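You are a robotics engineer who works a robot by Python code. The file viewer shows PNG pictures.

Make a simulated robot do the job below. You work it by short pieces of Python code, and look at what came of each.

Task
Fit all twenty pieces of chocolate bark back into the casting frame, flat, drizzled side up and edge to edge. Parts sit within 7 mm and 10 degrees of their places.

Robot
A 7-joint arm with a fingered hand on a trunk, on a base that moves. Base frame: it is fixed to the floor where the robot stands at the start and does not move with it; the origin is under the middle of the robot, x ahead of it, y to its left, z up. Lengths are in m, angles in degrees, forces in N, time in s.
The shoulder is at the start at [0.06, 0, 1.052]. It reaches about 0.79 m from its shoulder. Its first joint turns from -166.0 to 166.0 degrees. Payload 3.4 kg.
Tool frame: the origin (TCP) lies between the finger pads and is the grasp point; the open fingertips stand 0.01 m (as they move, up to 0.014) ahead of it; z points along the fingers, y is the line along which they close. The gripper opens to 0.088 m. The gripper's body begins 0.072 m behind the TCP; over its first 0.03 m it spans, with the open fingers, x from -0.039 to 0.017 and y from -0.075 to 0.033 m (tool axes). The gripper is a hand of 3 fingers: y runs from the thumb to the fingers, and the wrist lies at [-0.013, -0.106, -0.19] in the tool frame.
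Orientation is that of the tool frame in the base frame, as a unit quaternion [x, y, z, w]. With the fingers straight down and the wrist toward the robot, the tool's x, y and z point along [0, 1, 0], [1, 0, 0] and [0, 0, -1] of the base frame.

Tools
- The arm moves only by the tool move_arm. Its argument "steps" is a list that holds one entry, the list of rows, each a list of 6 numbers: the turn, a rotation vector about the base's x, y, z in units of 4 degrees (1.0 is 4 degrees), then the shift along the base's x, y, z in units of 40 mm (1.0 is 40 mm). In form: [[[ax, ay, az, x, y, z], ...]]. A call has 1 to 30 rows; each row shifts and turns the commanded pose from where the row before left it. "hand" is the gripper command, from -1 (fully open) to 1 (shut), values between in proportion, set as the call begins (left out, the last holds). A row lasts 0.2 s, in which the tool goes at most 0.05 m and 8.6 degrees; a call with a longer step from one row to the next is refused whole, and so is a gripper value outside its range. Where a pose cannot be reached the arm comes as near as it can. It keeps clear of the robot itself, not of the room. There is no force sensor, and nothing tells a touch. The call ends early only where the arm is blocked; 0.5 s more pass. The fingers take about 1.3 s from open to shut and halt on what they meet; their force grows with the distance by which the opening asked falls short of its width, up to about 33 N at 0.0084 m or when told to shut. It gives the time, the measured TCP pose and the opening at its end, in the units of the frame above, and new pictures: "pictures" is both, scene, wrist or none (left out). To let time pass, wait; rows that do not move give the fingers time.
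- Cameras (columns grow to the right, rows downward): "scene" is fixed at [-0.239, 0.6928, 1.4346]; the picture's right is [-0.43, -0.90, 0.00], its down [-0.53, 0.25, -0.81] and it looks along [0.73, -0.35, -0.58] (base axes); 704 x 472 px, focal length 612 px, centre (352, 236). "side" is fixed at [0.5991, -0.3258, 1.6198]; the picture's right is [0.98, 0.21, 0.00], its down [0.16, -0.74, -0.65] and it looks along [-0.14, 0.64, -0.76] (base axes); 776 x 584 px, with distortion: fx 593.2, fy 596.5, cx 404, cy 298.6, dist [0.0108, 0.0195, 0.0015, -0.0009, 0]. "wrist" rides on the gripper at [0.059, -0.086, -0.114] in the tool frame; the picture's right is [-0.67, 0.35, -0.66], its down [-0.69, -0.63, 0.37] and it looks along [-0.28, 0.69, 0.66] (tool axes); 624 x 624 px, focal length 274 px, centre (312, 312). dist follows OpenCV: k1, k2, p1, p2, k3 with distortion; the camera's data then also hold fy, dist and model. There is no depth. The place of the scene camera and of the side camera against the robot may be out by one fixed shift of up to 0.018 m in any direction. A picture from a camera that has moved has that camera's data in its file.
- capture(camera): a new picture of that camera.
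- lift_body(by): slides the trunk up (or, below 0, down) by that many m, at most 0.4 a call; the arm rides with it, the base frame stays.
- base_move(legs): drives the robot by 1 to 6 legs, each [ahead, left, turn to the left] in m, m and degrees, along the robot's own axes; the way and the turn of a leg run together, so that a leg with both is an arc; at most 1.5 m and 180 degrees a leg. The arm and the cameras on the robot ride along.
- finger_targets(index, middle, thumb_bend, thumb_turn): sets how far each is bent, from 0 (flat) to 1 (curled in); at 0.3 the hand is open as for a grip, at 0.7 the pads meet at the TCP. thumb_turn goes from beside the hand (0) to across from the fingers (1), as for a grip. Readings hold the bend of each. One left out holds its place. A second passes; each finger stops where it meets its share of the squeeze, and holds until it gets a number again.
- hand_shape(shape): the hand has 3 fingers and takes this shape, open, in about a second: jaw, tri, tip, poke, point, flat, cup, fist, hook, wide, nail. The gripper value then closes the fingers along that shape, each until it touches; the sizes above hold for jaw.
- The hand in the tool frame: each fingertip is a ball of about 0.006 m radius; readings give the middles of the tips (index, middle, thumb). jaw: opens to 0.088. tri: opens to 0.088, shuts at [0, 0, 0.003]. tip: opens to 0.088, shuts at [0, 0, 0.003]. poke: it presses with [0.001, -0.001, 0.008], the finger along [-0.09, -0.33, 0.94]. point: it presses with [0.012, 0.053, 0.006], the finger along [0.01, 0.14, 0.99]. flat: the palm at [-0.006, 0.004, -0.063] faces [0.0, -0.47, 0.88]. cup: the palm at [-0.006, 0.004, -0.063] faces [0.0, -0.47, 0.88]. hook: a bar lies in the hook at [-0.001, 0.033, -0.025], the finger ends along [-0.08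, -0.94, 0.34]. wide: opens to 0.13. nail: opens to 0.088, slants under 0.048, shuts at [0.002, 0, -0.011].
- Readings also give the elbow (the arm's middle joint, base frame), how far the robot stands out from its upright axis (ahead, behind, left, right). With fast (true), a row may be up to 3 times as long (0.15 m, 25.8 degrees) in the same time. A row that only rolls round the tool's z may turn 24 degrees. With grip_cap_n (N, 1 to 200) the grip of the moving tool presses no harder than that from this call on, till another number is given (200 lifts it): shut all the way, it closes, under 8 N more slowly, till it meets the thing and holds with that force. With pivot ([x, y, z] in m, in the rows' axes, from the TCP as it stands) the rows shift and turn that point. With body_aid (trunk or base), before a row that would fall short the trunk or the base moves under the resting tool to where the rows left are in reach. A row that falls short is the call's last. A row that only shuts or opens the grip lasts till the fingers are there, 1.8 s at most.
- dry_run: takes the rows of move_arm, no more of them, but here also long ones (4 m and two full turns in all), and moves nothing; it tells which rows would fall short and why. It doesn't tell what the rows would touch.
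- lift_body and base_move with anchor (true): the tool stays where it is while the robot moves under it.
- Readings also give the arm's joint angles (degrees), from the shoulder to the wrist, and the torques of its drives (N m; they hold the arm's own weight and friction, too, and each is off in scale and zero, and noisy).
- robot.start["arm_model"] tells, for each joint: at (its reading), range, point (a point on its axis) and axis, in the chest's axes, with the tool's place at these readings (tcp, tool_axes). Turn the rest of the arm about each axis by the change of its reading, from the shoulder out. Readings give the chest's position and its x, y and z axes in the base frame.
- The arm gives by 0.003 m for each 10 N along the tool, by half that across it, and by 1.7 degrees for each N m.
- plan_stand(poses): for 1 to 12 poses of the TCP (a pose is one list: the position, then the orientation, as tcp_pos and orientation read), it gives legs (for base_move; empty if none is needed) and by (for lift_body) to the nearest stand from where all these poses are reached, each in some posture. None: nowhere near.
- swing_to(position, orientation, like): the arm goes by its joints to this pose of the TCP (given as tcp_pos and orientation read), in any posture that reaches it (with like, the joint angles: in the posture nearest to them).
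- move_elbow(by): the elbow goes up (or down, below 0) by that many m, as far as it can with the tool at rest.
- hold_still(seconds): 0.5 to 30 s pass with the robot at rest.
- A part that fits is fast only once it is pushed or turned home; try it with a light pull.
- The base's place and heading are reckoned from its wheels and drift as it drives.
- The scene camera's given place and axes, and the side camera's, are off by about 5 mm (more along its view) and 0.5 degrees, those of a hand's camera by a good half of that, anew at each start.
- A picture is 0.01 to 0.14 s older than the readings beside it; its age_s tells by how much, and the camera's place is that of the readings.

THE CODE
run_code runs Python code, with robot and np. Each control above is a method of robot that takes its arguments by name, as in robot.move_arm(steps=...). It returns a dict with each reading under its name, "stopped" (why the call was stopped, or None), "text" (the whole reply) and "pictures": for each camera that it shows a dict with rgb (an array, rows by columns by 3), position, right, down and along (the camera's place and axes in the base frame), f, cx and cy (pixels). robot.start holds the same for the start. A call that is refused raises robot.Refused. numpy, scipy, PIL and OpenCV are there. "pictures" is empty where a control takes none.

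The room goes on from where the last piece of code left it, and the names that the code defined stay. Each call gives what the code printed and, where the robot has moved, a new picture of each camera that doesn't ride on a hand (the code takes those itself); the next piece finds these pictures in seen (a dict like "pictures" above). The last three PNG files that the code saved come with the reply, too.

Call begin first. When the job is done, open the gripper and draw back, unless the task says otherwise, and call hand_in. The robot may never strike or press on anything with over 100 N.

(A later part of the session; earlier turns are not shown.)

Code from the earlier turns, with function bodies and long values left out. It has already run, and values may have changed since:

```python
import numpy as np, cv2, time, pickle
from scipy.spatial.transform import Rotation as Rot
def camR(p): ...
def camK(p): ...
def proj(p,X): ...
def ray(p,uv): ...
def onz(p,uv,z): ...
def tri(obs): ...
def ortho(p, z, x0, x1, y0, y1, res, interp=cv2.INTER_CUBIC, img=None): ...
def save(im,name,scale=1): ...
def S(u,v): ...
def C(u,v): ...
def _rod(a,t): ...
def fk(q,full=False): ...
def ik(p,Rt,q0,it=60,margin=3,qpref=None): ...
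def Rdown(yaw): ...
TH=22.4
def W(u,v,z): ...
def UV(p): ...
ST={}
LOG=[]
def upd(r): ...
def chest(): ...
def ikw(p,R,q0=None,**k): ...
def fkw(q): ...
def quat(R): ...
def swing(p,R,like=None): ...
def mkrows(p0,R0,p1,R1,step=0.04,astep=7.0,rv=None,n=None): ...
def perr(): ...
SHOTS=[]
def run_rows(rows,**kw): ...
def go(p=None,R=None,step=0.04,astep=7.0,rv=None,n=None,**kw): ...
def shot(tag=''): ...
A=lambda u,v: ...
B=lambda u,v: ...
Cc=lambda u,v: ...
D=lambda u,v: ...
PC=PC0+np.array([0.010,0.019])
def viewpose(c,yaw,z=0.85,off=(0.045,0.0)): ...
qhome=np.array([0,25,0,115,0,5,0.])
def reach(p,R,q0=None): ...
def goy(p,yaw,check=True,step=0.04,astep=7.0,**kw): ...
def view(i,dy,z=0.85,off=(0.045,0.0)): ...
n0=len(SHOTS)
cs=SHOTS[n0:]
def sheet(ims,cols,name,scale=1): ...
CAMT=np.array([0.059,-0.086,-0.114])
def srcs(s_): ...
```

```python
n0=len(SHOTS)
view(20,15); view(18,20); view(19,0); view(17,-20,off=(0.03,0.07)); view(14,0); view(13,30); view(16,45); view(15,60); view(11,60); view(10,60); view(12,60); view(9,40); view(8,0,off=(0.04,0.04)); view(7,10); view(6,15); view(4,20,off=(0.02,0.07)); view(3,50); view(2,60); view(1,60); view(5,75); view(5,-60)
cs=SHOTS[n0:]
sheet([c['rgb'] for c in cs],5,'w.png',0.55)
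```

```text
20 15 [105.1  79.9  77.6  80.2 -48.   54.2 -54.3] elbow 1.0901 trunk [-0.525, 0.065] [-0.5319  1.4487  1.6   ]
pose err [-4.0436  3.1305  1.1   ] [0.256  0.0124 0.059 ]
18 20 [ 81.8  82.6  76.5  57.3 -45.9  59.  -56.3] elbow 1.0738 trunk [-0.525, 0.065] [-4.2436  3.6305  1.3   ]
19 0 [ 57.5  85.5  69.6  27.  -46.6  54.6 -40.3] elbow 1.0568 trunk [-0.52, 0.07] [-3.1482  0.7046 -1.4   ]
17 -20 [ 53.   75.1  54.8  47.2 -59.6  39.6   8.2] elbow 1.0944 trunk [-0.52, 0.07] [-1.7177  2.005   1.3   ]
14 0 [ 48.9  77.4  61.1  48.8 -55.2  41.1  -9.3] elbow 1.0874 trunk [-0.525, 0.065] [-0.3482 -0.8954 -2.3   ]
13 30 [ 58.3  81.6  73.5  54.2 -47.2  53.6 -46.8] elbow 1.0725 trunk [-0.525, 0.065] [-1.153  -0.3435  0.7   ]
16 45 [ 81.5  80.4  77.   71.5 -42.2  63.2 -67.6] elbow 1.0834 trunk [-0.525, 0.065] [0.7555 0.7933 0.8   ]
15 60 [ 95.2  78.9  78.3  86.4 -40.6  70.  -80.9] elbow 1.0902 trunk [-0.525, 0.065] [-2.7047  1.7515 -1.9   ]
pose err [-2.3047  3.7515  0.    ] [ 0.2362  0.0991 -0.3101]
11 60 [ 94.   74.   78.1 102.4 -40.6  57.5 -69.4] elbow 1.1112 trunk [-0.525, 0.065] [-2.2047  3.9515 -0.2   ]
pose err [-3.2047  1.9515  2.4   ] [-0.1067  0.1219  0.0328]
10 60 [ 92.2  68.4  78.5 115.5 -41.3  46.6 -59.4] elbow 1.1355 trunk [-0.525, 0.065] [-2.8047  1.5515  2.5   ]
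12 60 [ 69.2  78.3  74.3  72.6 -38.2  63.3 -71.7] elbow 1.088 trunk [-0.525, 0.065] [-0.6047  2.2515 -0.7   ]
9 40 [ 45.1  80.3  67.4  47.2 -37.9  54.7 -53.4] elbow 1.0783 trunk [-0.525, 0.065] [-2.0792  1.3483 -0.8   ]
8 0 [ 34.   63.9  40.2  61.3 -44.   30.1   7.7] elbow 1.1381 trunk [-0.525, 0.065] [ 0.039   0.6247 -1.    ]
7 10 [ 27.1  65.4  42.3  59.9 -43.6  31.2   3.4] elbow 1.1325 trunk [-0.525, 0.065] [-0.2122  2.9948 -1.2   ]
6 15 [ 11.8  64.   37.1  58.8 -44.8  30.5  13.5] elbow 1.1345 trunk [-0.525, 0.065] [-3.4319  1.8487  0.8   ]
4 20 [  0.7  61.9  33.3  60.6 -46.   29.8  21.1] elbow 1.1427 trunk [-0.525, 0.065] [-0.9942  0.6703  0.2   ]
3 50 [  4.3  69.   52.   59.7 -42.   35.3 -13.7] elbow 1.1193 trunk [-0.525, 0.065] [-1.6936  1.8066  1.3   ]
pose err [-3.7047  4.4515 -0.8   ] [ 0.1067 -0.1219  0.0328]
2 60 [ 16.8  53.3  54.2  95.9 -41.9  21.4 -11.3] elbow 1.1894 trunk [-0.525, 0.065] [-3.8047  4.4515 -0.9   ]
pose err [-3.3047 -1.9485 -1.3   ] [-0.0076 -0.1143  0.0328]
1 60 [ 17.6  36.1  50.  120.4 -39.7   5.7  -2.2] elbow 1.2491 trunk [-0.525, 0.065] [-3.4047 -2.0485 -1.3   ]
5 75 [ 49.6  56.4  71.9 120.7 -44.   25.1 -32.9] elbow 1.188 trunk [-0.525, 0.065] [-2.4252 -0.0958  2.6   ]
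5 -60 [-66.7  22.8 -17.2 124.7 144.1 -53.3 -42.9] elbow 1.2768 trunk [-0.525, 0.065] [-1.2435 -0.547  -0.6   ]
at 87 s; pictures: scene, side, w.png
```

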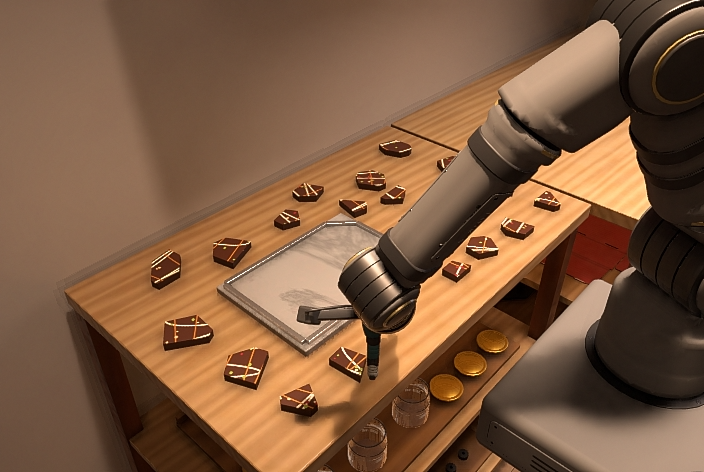

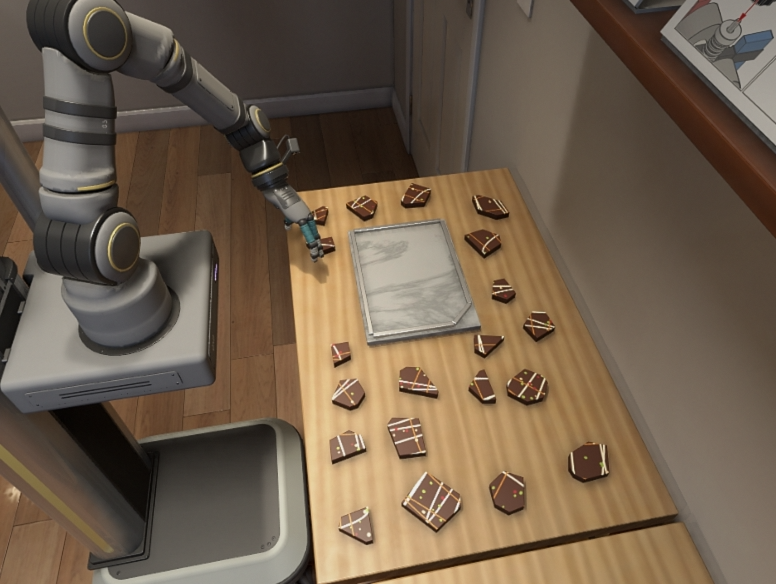

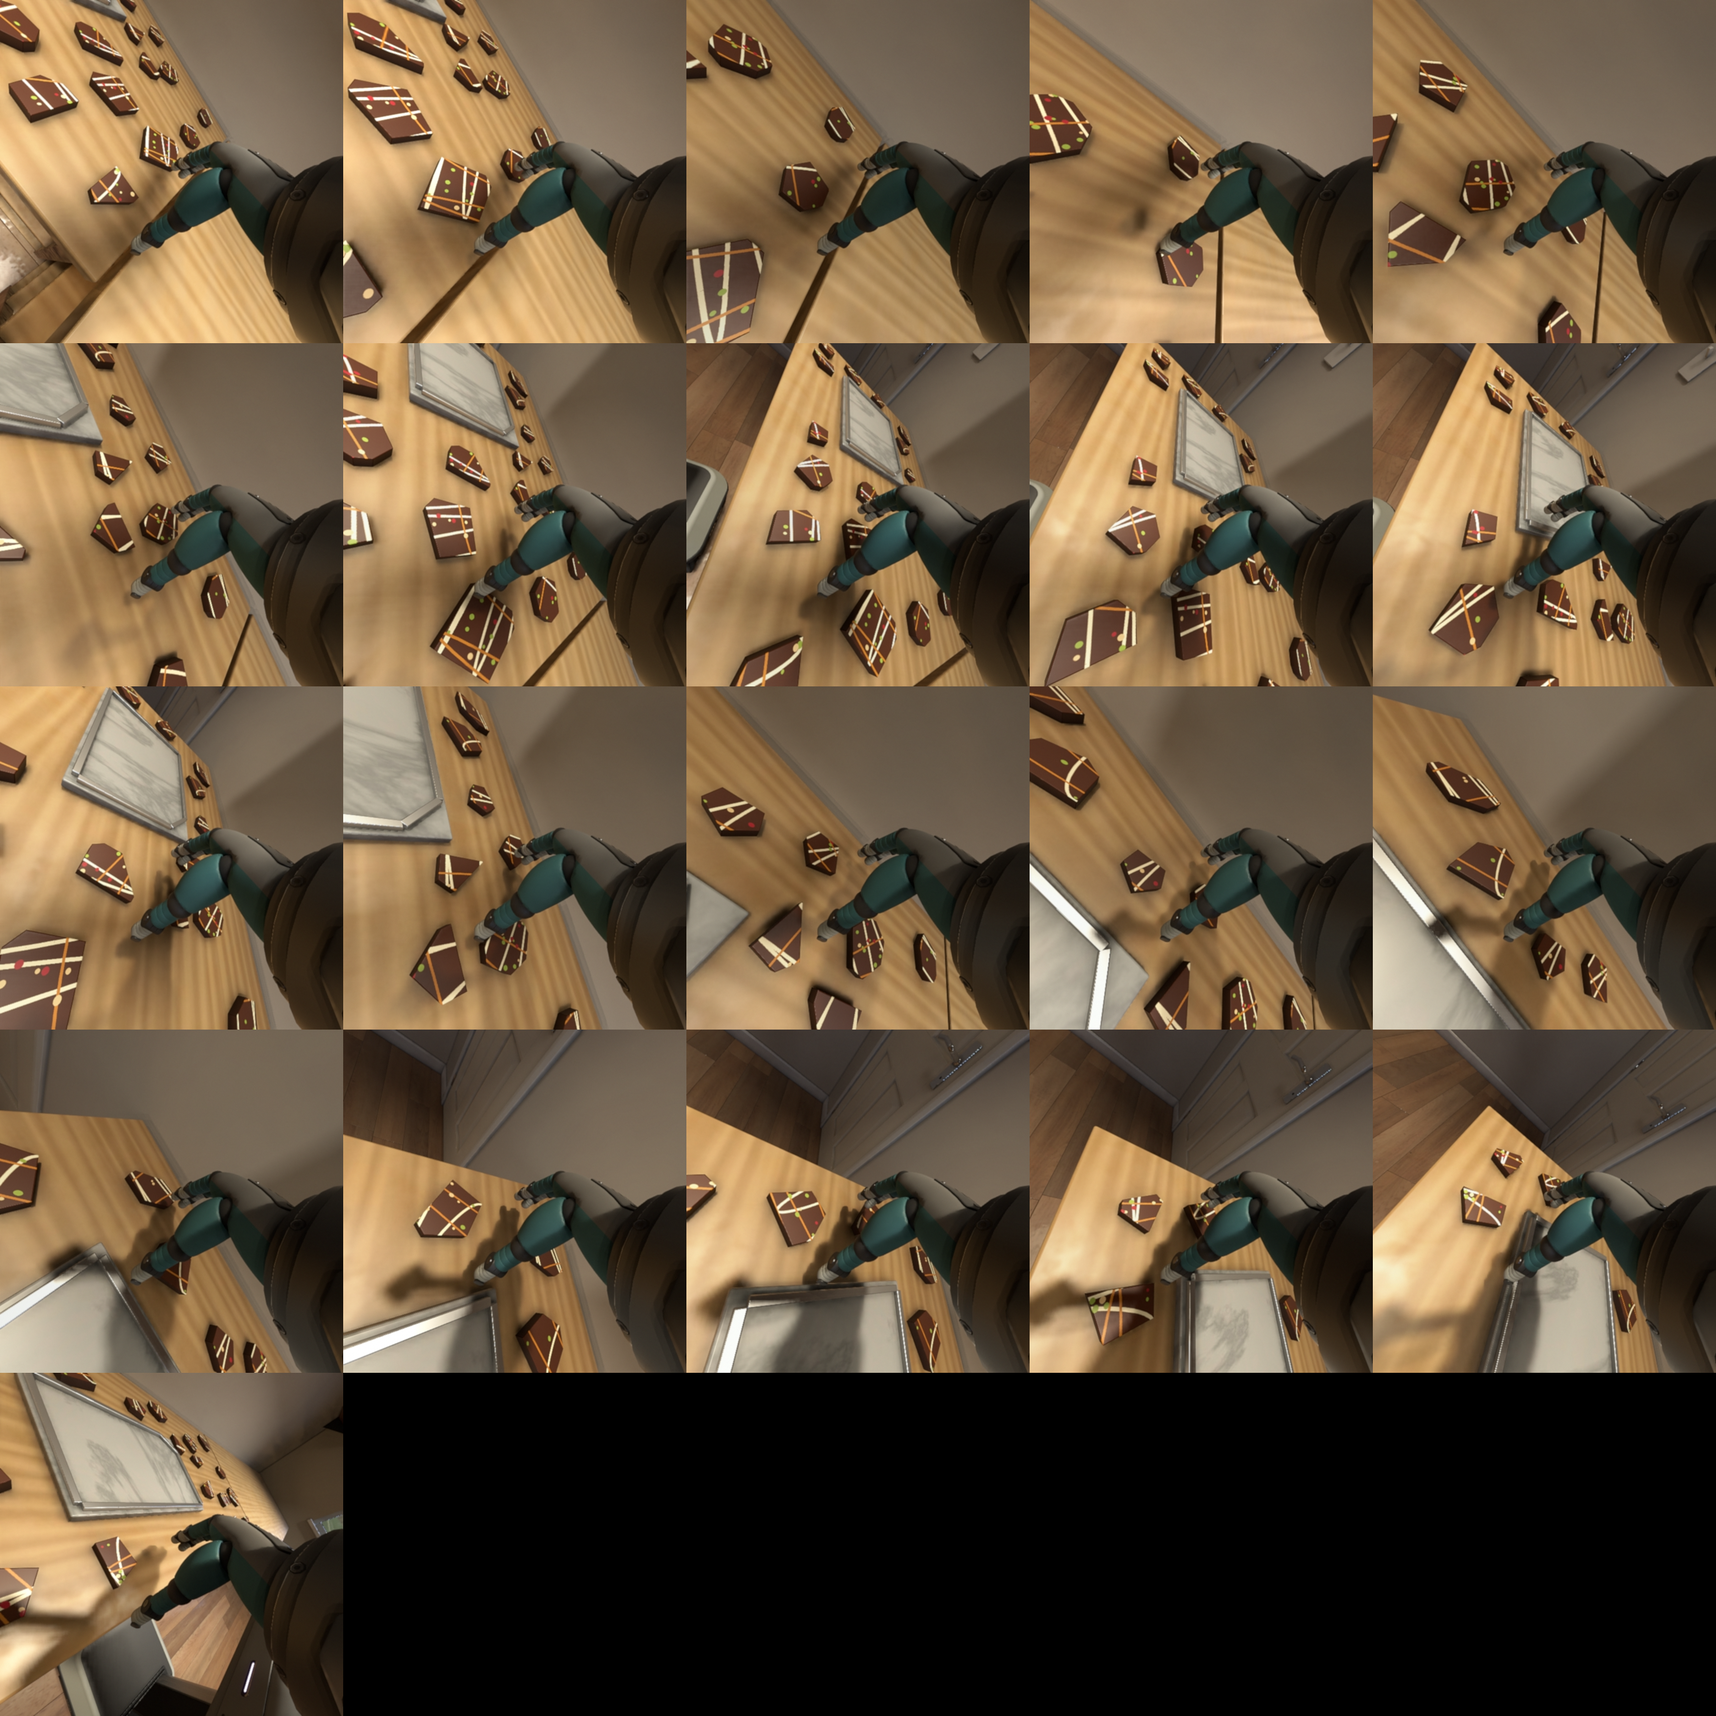

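```python
def home(u=0.56,v=0.2,z=0.93,dy=0):
    p=ST['cp'].copy()
    if p[2]<0.9: p[2]=0.92; goy(p,ST['yaw'])
    p=W(u,v,z); R=Rdown(TH+dy); q,ok=ikw(p,R,qhome,it=200); assert ok
    r=swing(p,R,q); ST['yaw']=TH+dy; return r
home(); print(ST['q'])
n0=len(SHOTS)
def viewat(u,v,dy,z=0.85,off=(0.045,0.0),tag='fr'):
    p,R=viewpose(W(u,v,0)[:2],TH+dy,z,off)
    r=goy(p,TH+dy)
    if r is None: return None
    if r.get('stopped'): raise RuntimeError('stopped')
    upd(robot.hold_still(seconds=0.5))
    c=shot(tag); print((u,v),dy,ST['q'],'elbow',r['elbow'][2],perr()[0]); return c
for a in [(0.51,0.33,0),(0.66,0.33,0),(0.66,0.22,0),(0.66,0.11,0),(0.58,0.10,0),(0.50,0.10,30),(0.50,0.21,70),(0.51,0.33,80),(0.60,0.33,80),(0.64,0.2,70),(0.58,0.2,20,0.92),(0.6,0.2,-60,0.92),(0.66,0.12,-80),(0.52,0.10,-80),(0.52,0.24,-90),(0.62,0.32,-70)]:
    viewat(*a)
sheet([c['rgb'] for c in SHOTS[n0:]],4,'w.png',0.7)
pickle.dump(SHOTS,open('shots.pkl','wb'))
```

```text
[-32.1  11.3 -23.6 121.2  -9.3  12.2  19.2]
(0.51, 0.33) 0 [-68.9  28.  -45.  127.4 -14.1   0.   47.6] elbow 1.2704 [ 2.3866  0.9585 -2.4   ]
(0.66, 0.33) 0 [-29.1  43.3 -14.2  89.3 -14.   14.   34.7] elbow 1.2143 [ 1.9047  2.2979 -2.1   ]
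(0.66, 0.22) 0 [ -5.6  38.3  -1.6  96.9 -14.8   8.3  19.1] elbow 1.2344 [-0.7131 -0.102  -1.4   ]
(0.66, 0.11) 0 [ 23.1  40.3  16.5  95.6 -16.3   9.4   1.9] elbow 1.2284 [-0.0308  0.8981 -2.8   ]
(0.58, 0.1) 0 [ 34.9  28.3  23.  117.  -16.3   1.1  -1.2] elbow 1.2679 [ 0.2222 -0.6709  0.5   ]
(0.5, 0.1) 30 [ 79.8  45.5  64.2 122.1 -31.9  15.3 -32.1] elbow 1.2239 [ 0.981  -1.6333  0.2   ]
(0.5, 0.21) 70 [ 60.6  64.   71.3 107.4 -37.4  37.8 -52. ] elbow 1.156 [-0.3088 -1.2743  1.9   ]
(0.51, 0.33) 80 [ 36.9  66.8  69.1  96.1 -39.3  38.6 -46.8] elbow 1.1436 [ 1.7845 -0.6092  0.4   ]
(0.6, 0.33) 80 [ 22.4  77.2  68.2  63.  -36.8  53.3 -57.8] elbow 1.0944 [ 2.3754 -2.1055 -1.3   ]
(0.64, 0.2) 70 [ 33.5  79.2  68.9  55.9 -35.5  58.8 -64. ] elbow 1.086 [1.0441 1.1213 1.6   ]
(0.58, 0.2) 20 [ 51.5  30.7  56.2 111.8 -32.4  17.1   1.1] elbow 1.2636 [-0.2662 -2.4995 -0.9   ]
(0.6, 0.2) -60 [-11.1  23.1  10.1 106.  -51.   56.8 111.6] elbow 1.2803 [-0.857  -0.6984  1.6   ]
(0.66, 0.12) -80 [ -7.3  44.8   3.8  85.  -47.2  60.7 118.3] elbow 1.2108 [ 0.8228 -1.8398  1.1   ]
(0.52, 0.1) -80 [-11.2  21.7   0.2 125.  -53.3  48.9 133.5] elbow 1.2835 [ 1.5379 -1.199   0.4   ]
pose err [-1.8025  3.8005 -1.    ] [-0.2025 -0.1569  0.0851]
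(0.52, 0.24) -90 [-23.9  34.5  10.6 104.6 -38.7  70.2 147.2] elbow 1.2493 [-1.6025  3.6005 -1.    ]
(0.62, 0.32) -70 [-26.6  49.6  10.4  77.5 -46.6  72.  127. ] elbow 1.1949 [ 1.4545  0.4252 -1.7   ]
at 124 s; pictures: scene, side, w.png
```

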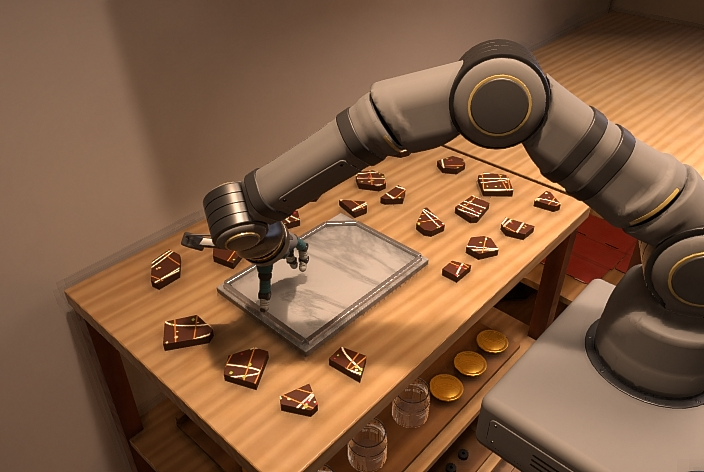

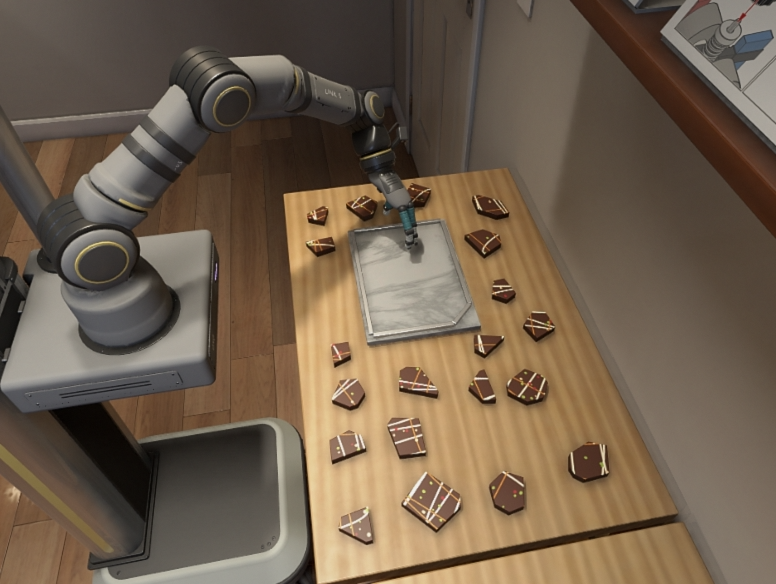

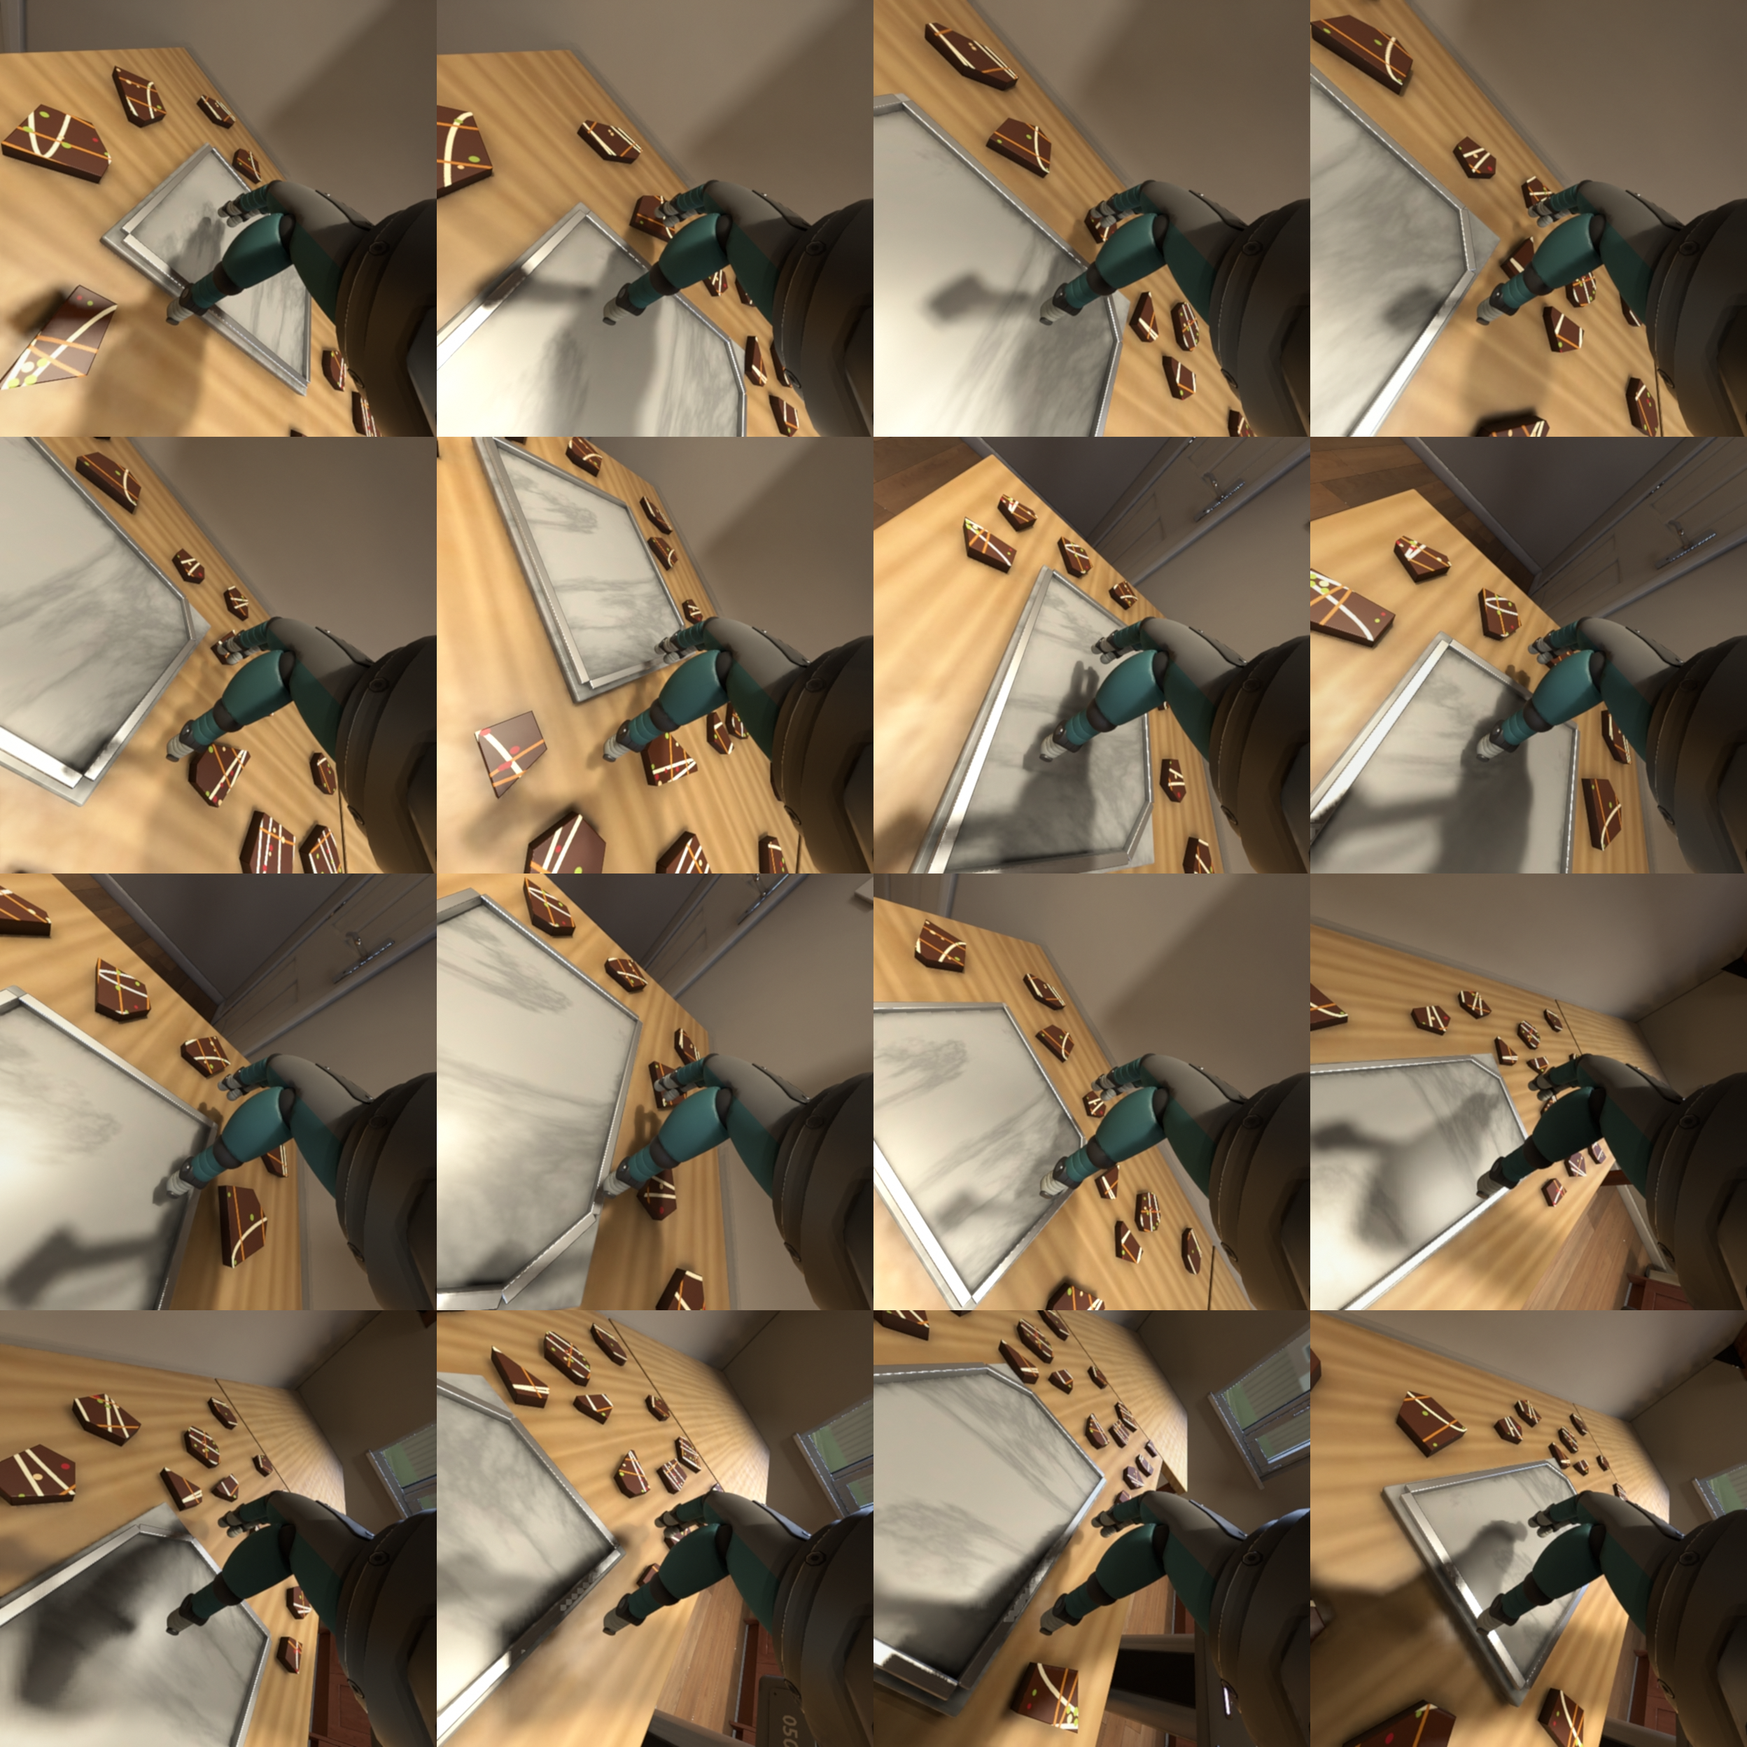

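```python
st=np.stack([c['rgb'] for c in SHOTS]).astype(np.float32)
med=np.median(st,0); mx=np.percentile(st[...,0],85,axis=0)
save(np.hstack([med,np.repeat(mx[...,None],3,2)]),'m.png',1.4)
import multiprocessing; print(multiprocessing.cpu_count())
try:
    import numba; print('numba')
except Exception as e: print(e)
for m in ('shapely','matplotlib','skimage','torch','sklearn'):
    try: __import__(m); print(m,'ok')
    except Exception as e: print(e)
print(cv2.__version__)
```

```text
2
No module named 'numba'
No module named 'shapely'
No module named 'matplotlib'
No module named 'skimage'
No module named 'torch'
No module named 'sklearn'
4.12.0
at 124 s; pictures: m.png
```

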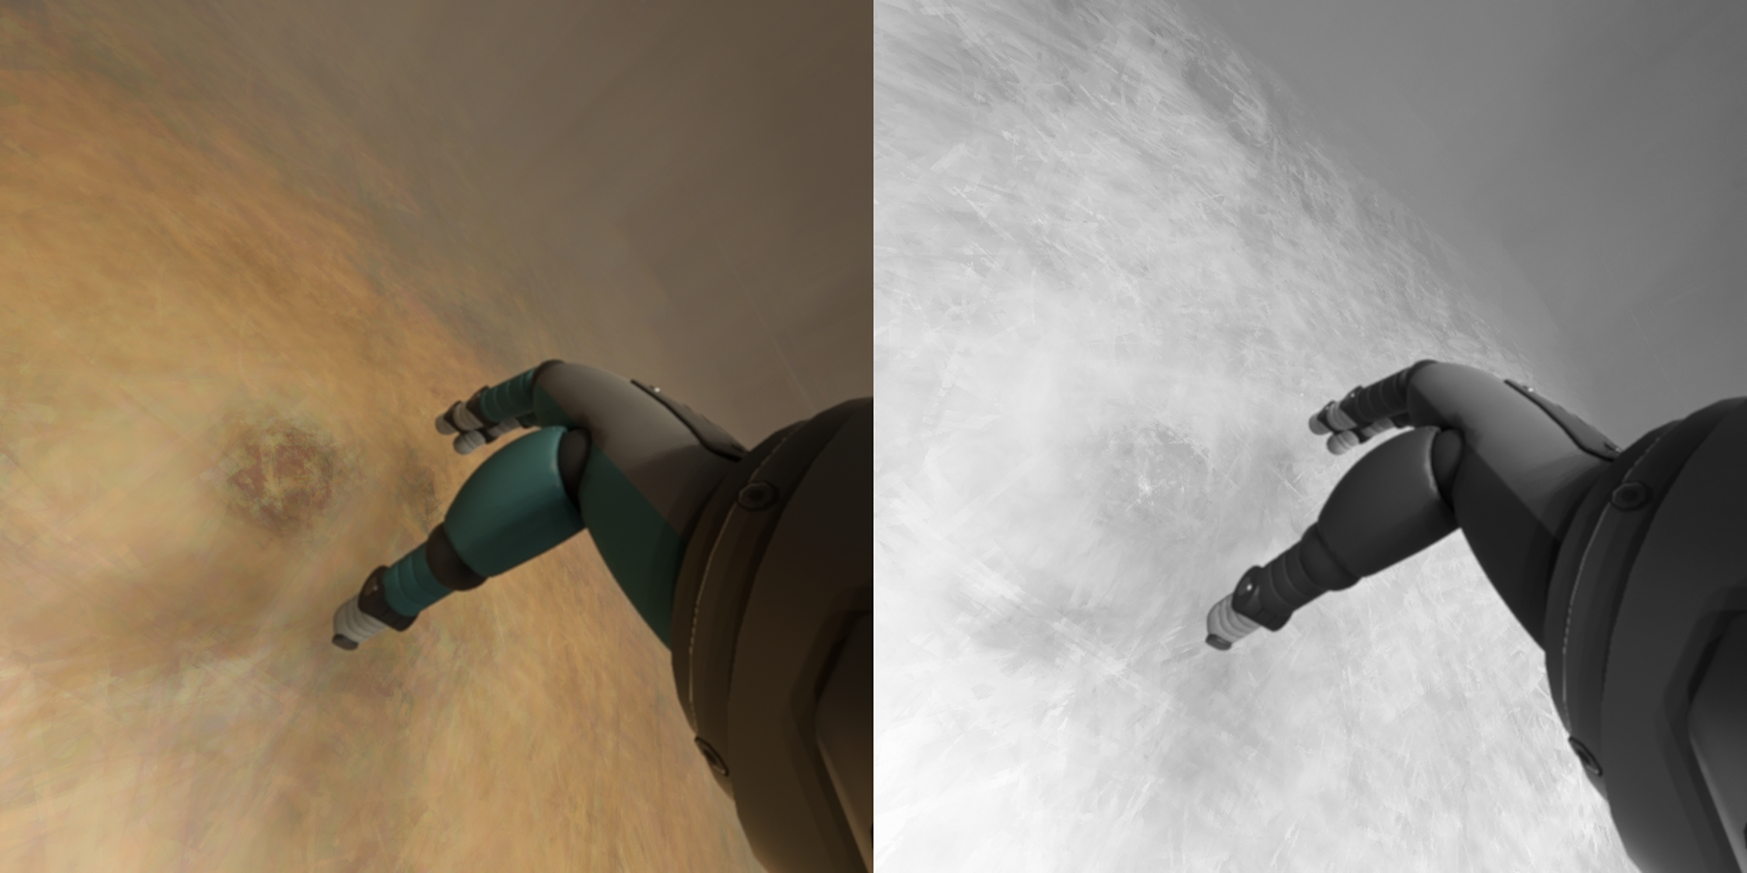

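```python
hp=np.array([(432,418),(452,398),(483,384),(535,362),(556,356),(600,366),(640,378),(662,386),(748,448),(790,420),(873,394),(873,873),(752,873),(730,830),(690,770),(672,700),(668,652),(620,590),(584,533),(540,558),(488,582),(452,595),(420,616),(404,636),(386,632),(352,654),(330,648),(329,620),(340,602),(360,590),(366,572),(388,562),(422,542),(440,520),(452,492),(476,460),(462,458),(450,440),(436,436)])/1.4
HM=np.zeros((624,624),np.uint8); cv2.fillPoly(HM,[np.round(hp).astype(np.int32)],1)
HM=cv2.dilate(HM,np.ones((5,5),np.uint8)); FREE=(1-HM).astype(np.uint8); FREE[:3]=0;FREE[-3:]=0;FREE[:,:3]=0;FREE[:,-3:]=0
ZT=0.809
def resol(c,X):
    # mm per px: (worst, best)
    J=np.stack([(proj(c,X+[1e-3,0,0])-proj(c,X)),(proj(c,X+[0,1e-3,0])-proj(c,X))],1); sv=np.linalg.svd(J,compute_uv=False); return 1/sv[1],1/sv[0]
def isfree(c,X,mask=None):
    mask=FREE if mask is None else mask
    uv=proj(c,X); ok=((X-c['position'])@c['along']>0.02)&(uv[...,0]>0)&(uv[...,0]<mask.shape[1]-1)&(uv[...,1]>0)&(uv[...,1]<mask.shape[0]-1)
    i=np.clip(np.round(uv).astype(int),0,[mask.shape[1]-1,mask.shape[0]-1]); return ok&(mask[i[...,1],i[...,0]]>0)
def crop(c,ctr,half=0.045,res=0.00025,z=None,img=None,interp=cv2.INTER_CUBIC):
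    return ortho(c,ZT if z is None else z,ctr[0]-half,ctr[0]+half,ctr[1]-half,ctr[1]+half,res,interp,img)
ang=np.linspace(0,2*np.pi,16,endpoint=False); circ=np.c_[np.cos(ang),np.sin(ang),0*ang]
BV={}
for i,pc in enumerate(PC):
    X=np.r_[pc,ZT]; L=[]
    for c in SHOTS:
        if isfree(c,X+0.028*circ).all(): L.append((resol(c,X)[0],c['idx']))
    L.sort(); BV[i]=L; print(i+1,[(round(a,2),b) for a,b in L[:7]])
for g in range(2):
    ims=[]
    for i in range(g*10,g*10+10):
        for k in range(3):
            im=crop(SHOTS[BV[i][k][1]],PC[i],res=0.0003).copy(); cv2.putText(im,'%d s%d'%(i+1,BV[i][k][1]),(3,16),0,0.6,(0,0,255),2); ims.append(im)
    sheet(ims,6,'c%d.png'%g)
```

```text
1 [(np.float64(0.67), 43), (np.float64(0.68), 9), (np.float64(0.99), 53), (np.float64(1.21), 44), (np.float64(1.74), 52), (np.float64(2.98), 34), (np.float64(3.77), 33)]
2 [(np.float64(0.64), 42), (np.float64(0.66), 8), (np.float64(0.69), 7), (np.float64(0.69), 46), (np.float64(0.97), 9), (np.float64(1.06), 54), (np.float64(1.25), 53)]
3 [(np.float64(0.65), 41), (np.float64(0.67), 10), (np.float64(1.03), 8), (np.float64(1.04), 7), (np.float64(1.23), 4), (np.float64(1.23), 3), (np.float64(1.33), 0)]
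4 [(np.float64(1.0), 39), (np.float64(1.09), 11), (np.float64(1.36), 48), (np.float64(1.46), 47), (np.float64(1.46), 6), (np.float64(1.46), 5), (np.float64(1.61), 10)]
5 [(np.float64(0.42), 46), (np.float64(0.49), 43), (np.float64(0.66), 45), (np.float64(0.67), 44), (np.float64(1.1), 52), (np.float64(2.18), 34), (np.float64(2.85), 33)]
6 [(np.float64(0.65), 12), (np.float64(0.67), 39), (np.float64(1.0), 54), (np.float64(1.07), 49), (np.float64(1.12), 48), (np.float64(1.12), 61), (np.float64(1.26), 6)]
7 [(np.float64(0.64), 37), (np.float64(0.65), 38), (np.float64(0.67), 13), (np.float64(0.92), 39), (np.float64(1.17), 49), (np.float64(1.35), 57), (np.float64(1.4), 6)]
8 [(np.float64(0.82), 14), (np.float64(0.91), 37), (np.float64(0.92), 15), (np.float64(0.93), 29), (np.float64(1.07), 58), (np.float64(1.42), 39), (np.float64(1.81), 30)]
9 [(np.float64(0.66), 36), (np.float64(0.67), 15), (np.float64(0.92), 22), (np.float64(1.0), 30), (np.float64(1.13), 59), (np.float64(1.19), 58), (np.float64(1.47), 48)]
10 [(np.float64(0.44), 51), (np.float64(0.65), 34), (np.float64(1.0), 33), (np.float64(1.62), 57), (np.float64(1.63), 58), (np.float64(1.64), 32)]
11 [(np.float64(0.57), 22), (np.float64(0.65), 33), (np.float64(1.16), 32), (np.float64(3.17), 60)]
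12 [(np.float64(0.64), 35), (np.float64(0.66), 22), (np.float64(0.82), 15), (np.float64(1.03), 34), (np.float64(1.06), 26), (np.float64(1.16), 31), (np.float64(1.45), 59)]
13 [(np.float64(0.49), 36), (np.float64(0.66), 30), (np.float64(0.67), 17), (np.float64(1.16), 49), (np.float64(1.18), 22), (np.float64(1.56), 56), (np.float64(1.59), 5)]
14 [(np.float64(0.66), 29), (np.float64(0.68), 16), (np.float64(0.97), 17), (np.float64(1.07), 27), (np.float64(1.24), 21), (np.float64(1.59), 22), (np.float64(1.87), 59)]
15 [(np.float64(0.66), 32), (np.float64(0.67), 24), (np.float64(0.77), 25), (np.float64(1.05), 22), (np.float64(4.43), 60)]
16 [(np.float64(0.65), 31), (np.float64(0.68), 21), (np.float64(0.73), 26), (np.float64(0.8), 33), (np.float64(0.88), 17), (np.float64(1.01), 24), (np.float64(1.34), 25)]
17 [(np.float64(1.05), 19), (np.float64(1.15), 28), (np.float64(1.17), 18), (np.float64(1.52), 30), (np.float64(1.54), 27), (np.float64(1.58), 20), (np.float64(1.91), 37)]
18 [(np.float64(0.56), 19), (np.float64(0.67), 20), (np.float64(0.67), 26), (np.float64(0.85), 23), (np.float64(0.97), 32), (np.float64(1.4), 25), (np.float64(1.48), 16)]
19 [(np.float64(0.68), 27), (np.float64(0.68), 19), (np.float64(1.1), 20), (np.float64(1.19), 23), (np.float64(1.28), 31), (np.float64(1.7), 32), (np.float64(1.86), 21)]
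20 [(np.float64(0.66), 25), (np.float64(0.68), 23), (np.float64(1.97), 22), (np.float64(6.25), 60)]
at 124 s; pictures: c0.png, c1.png
```

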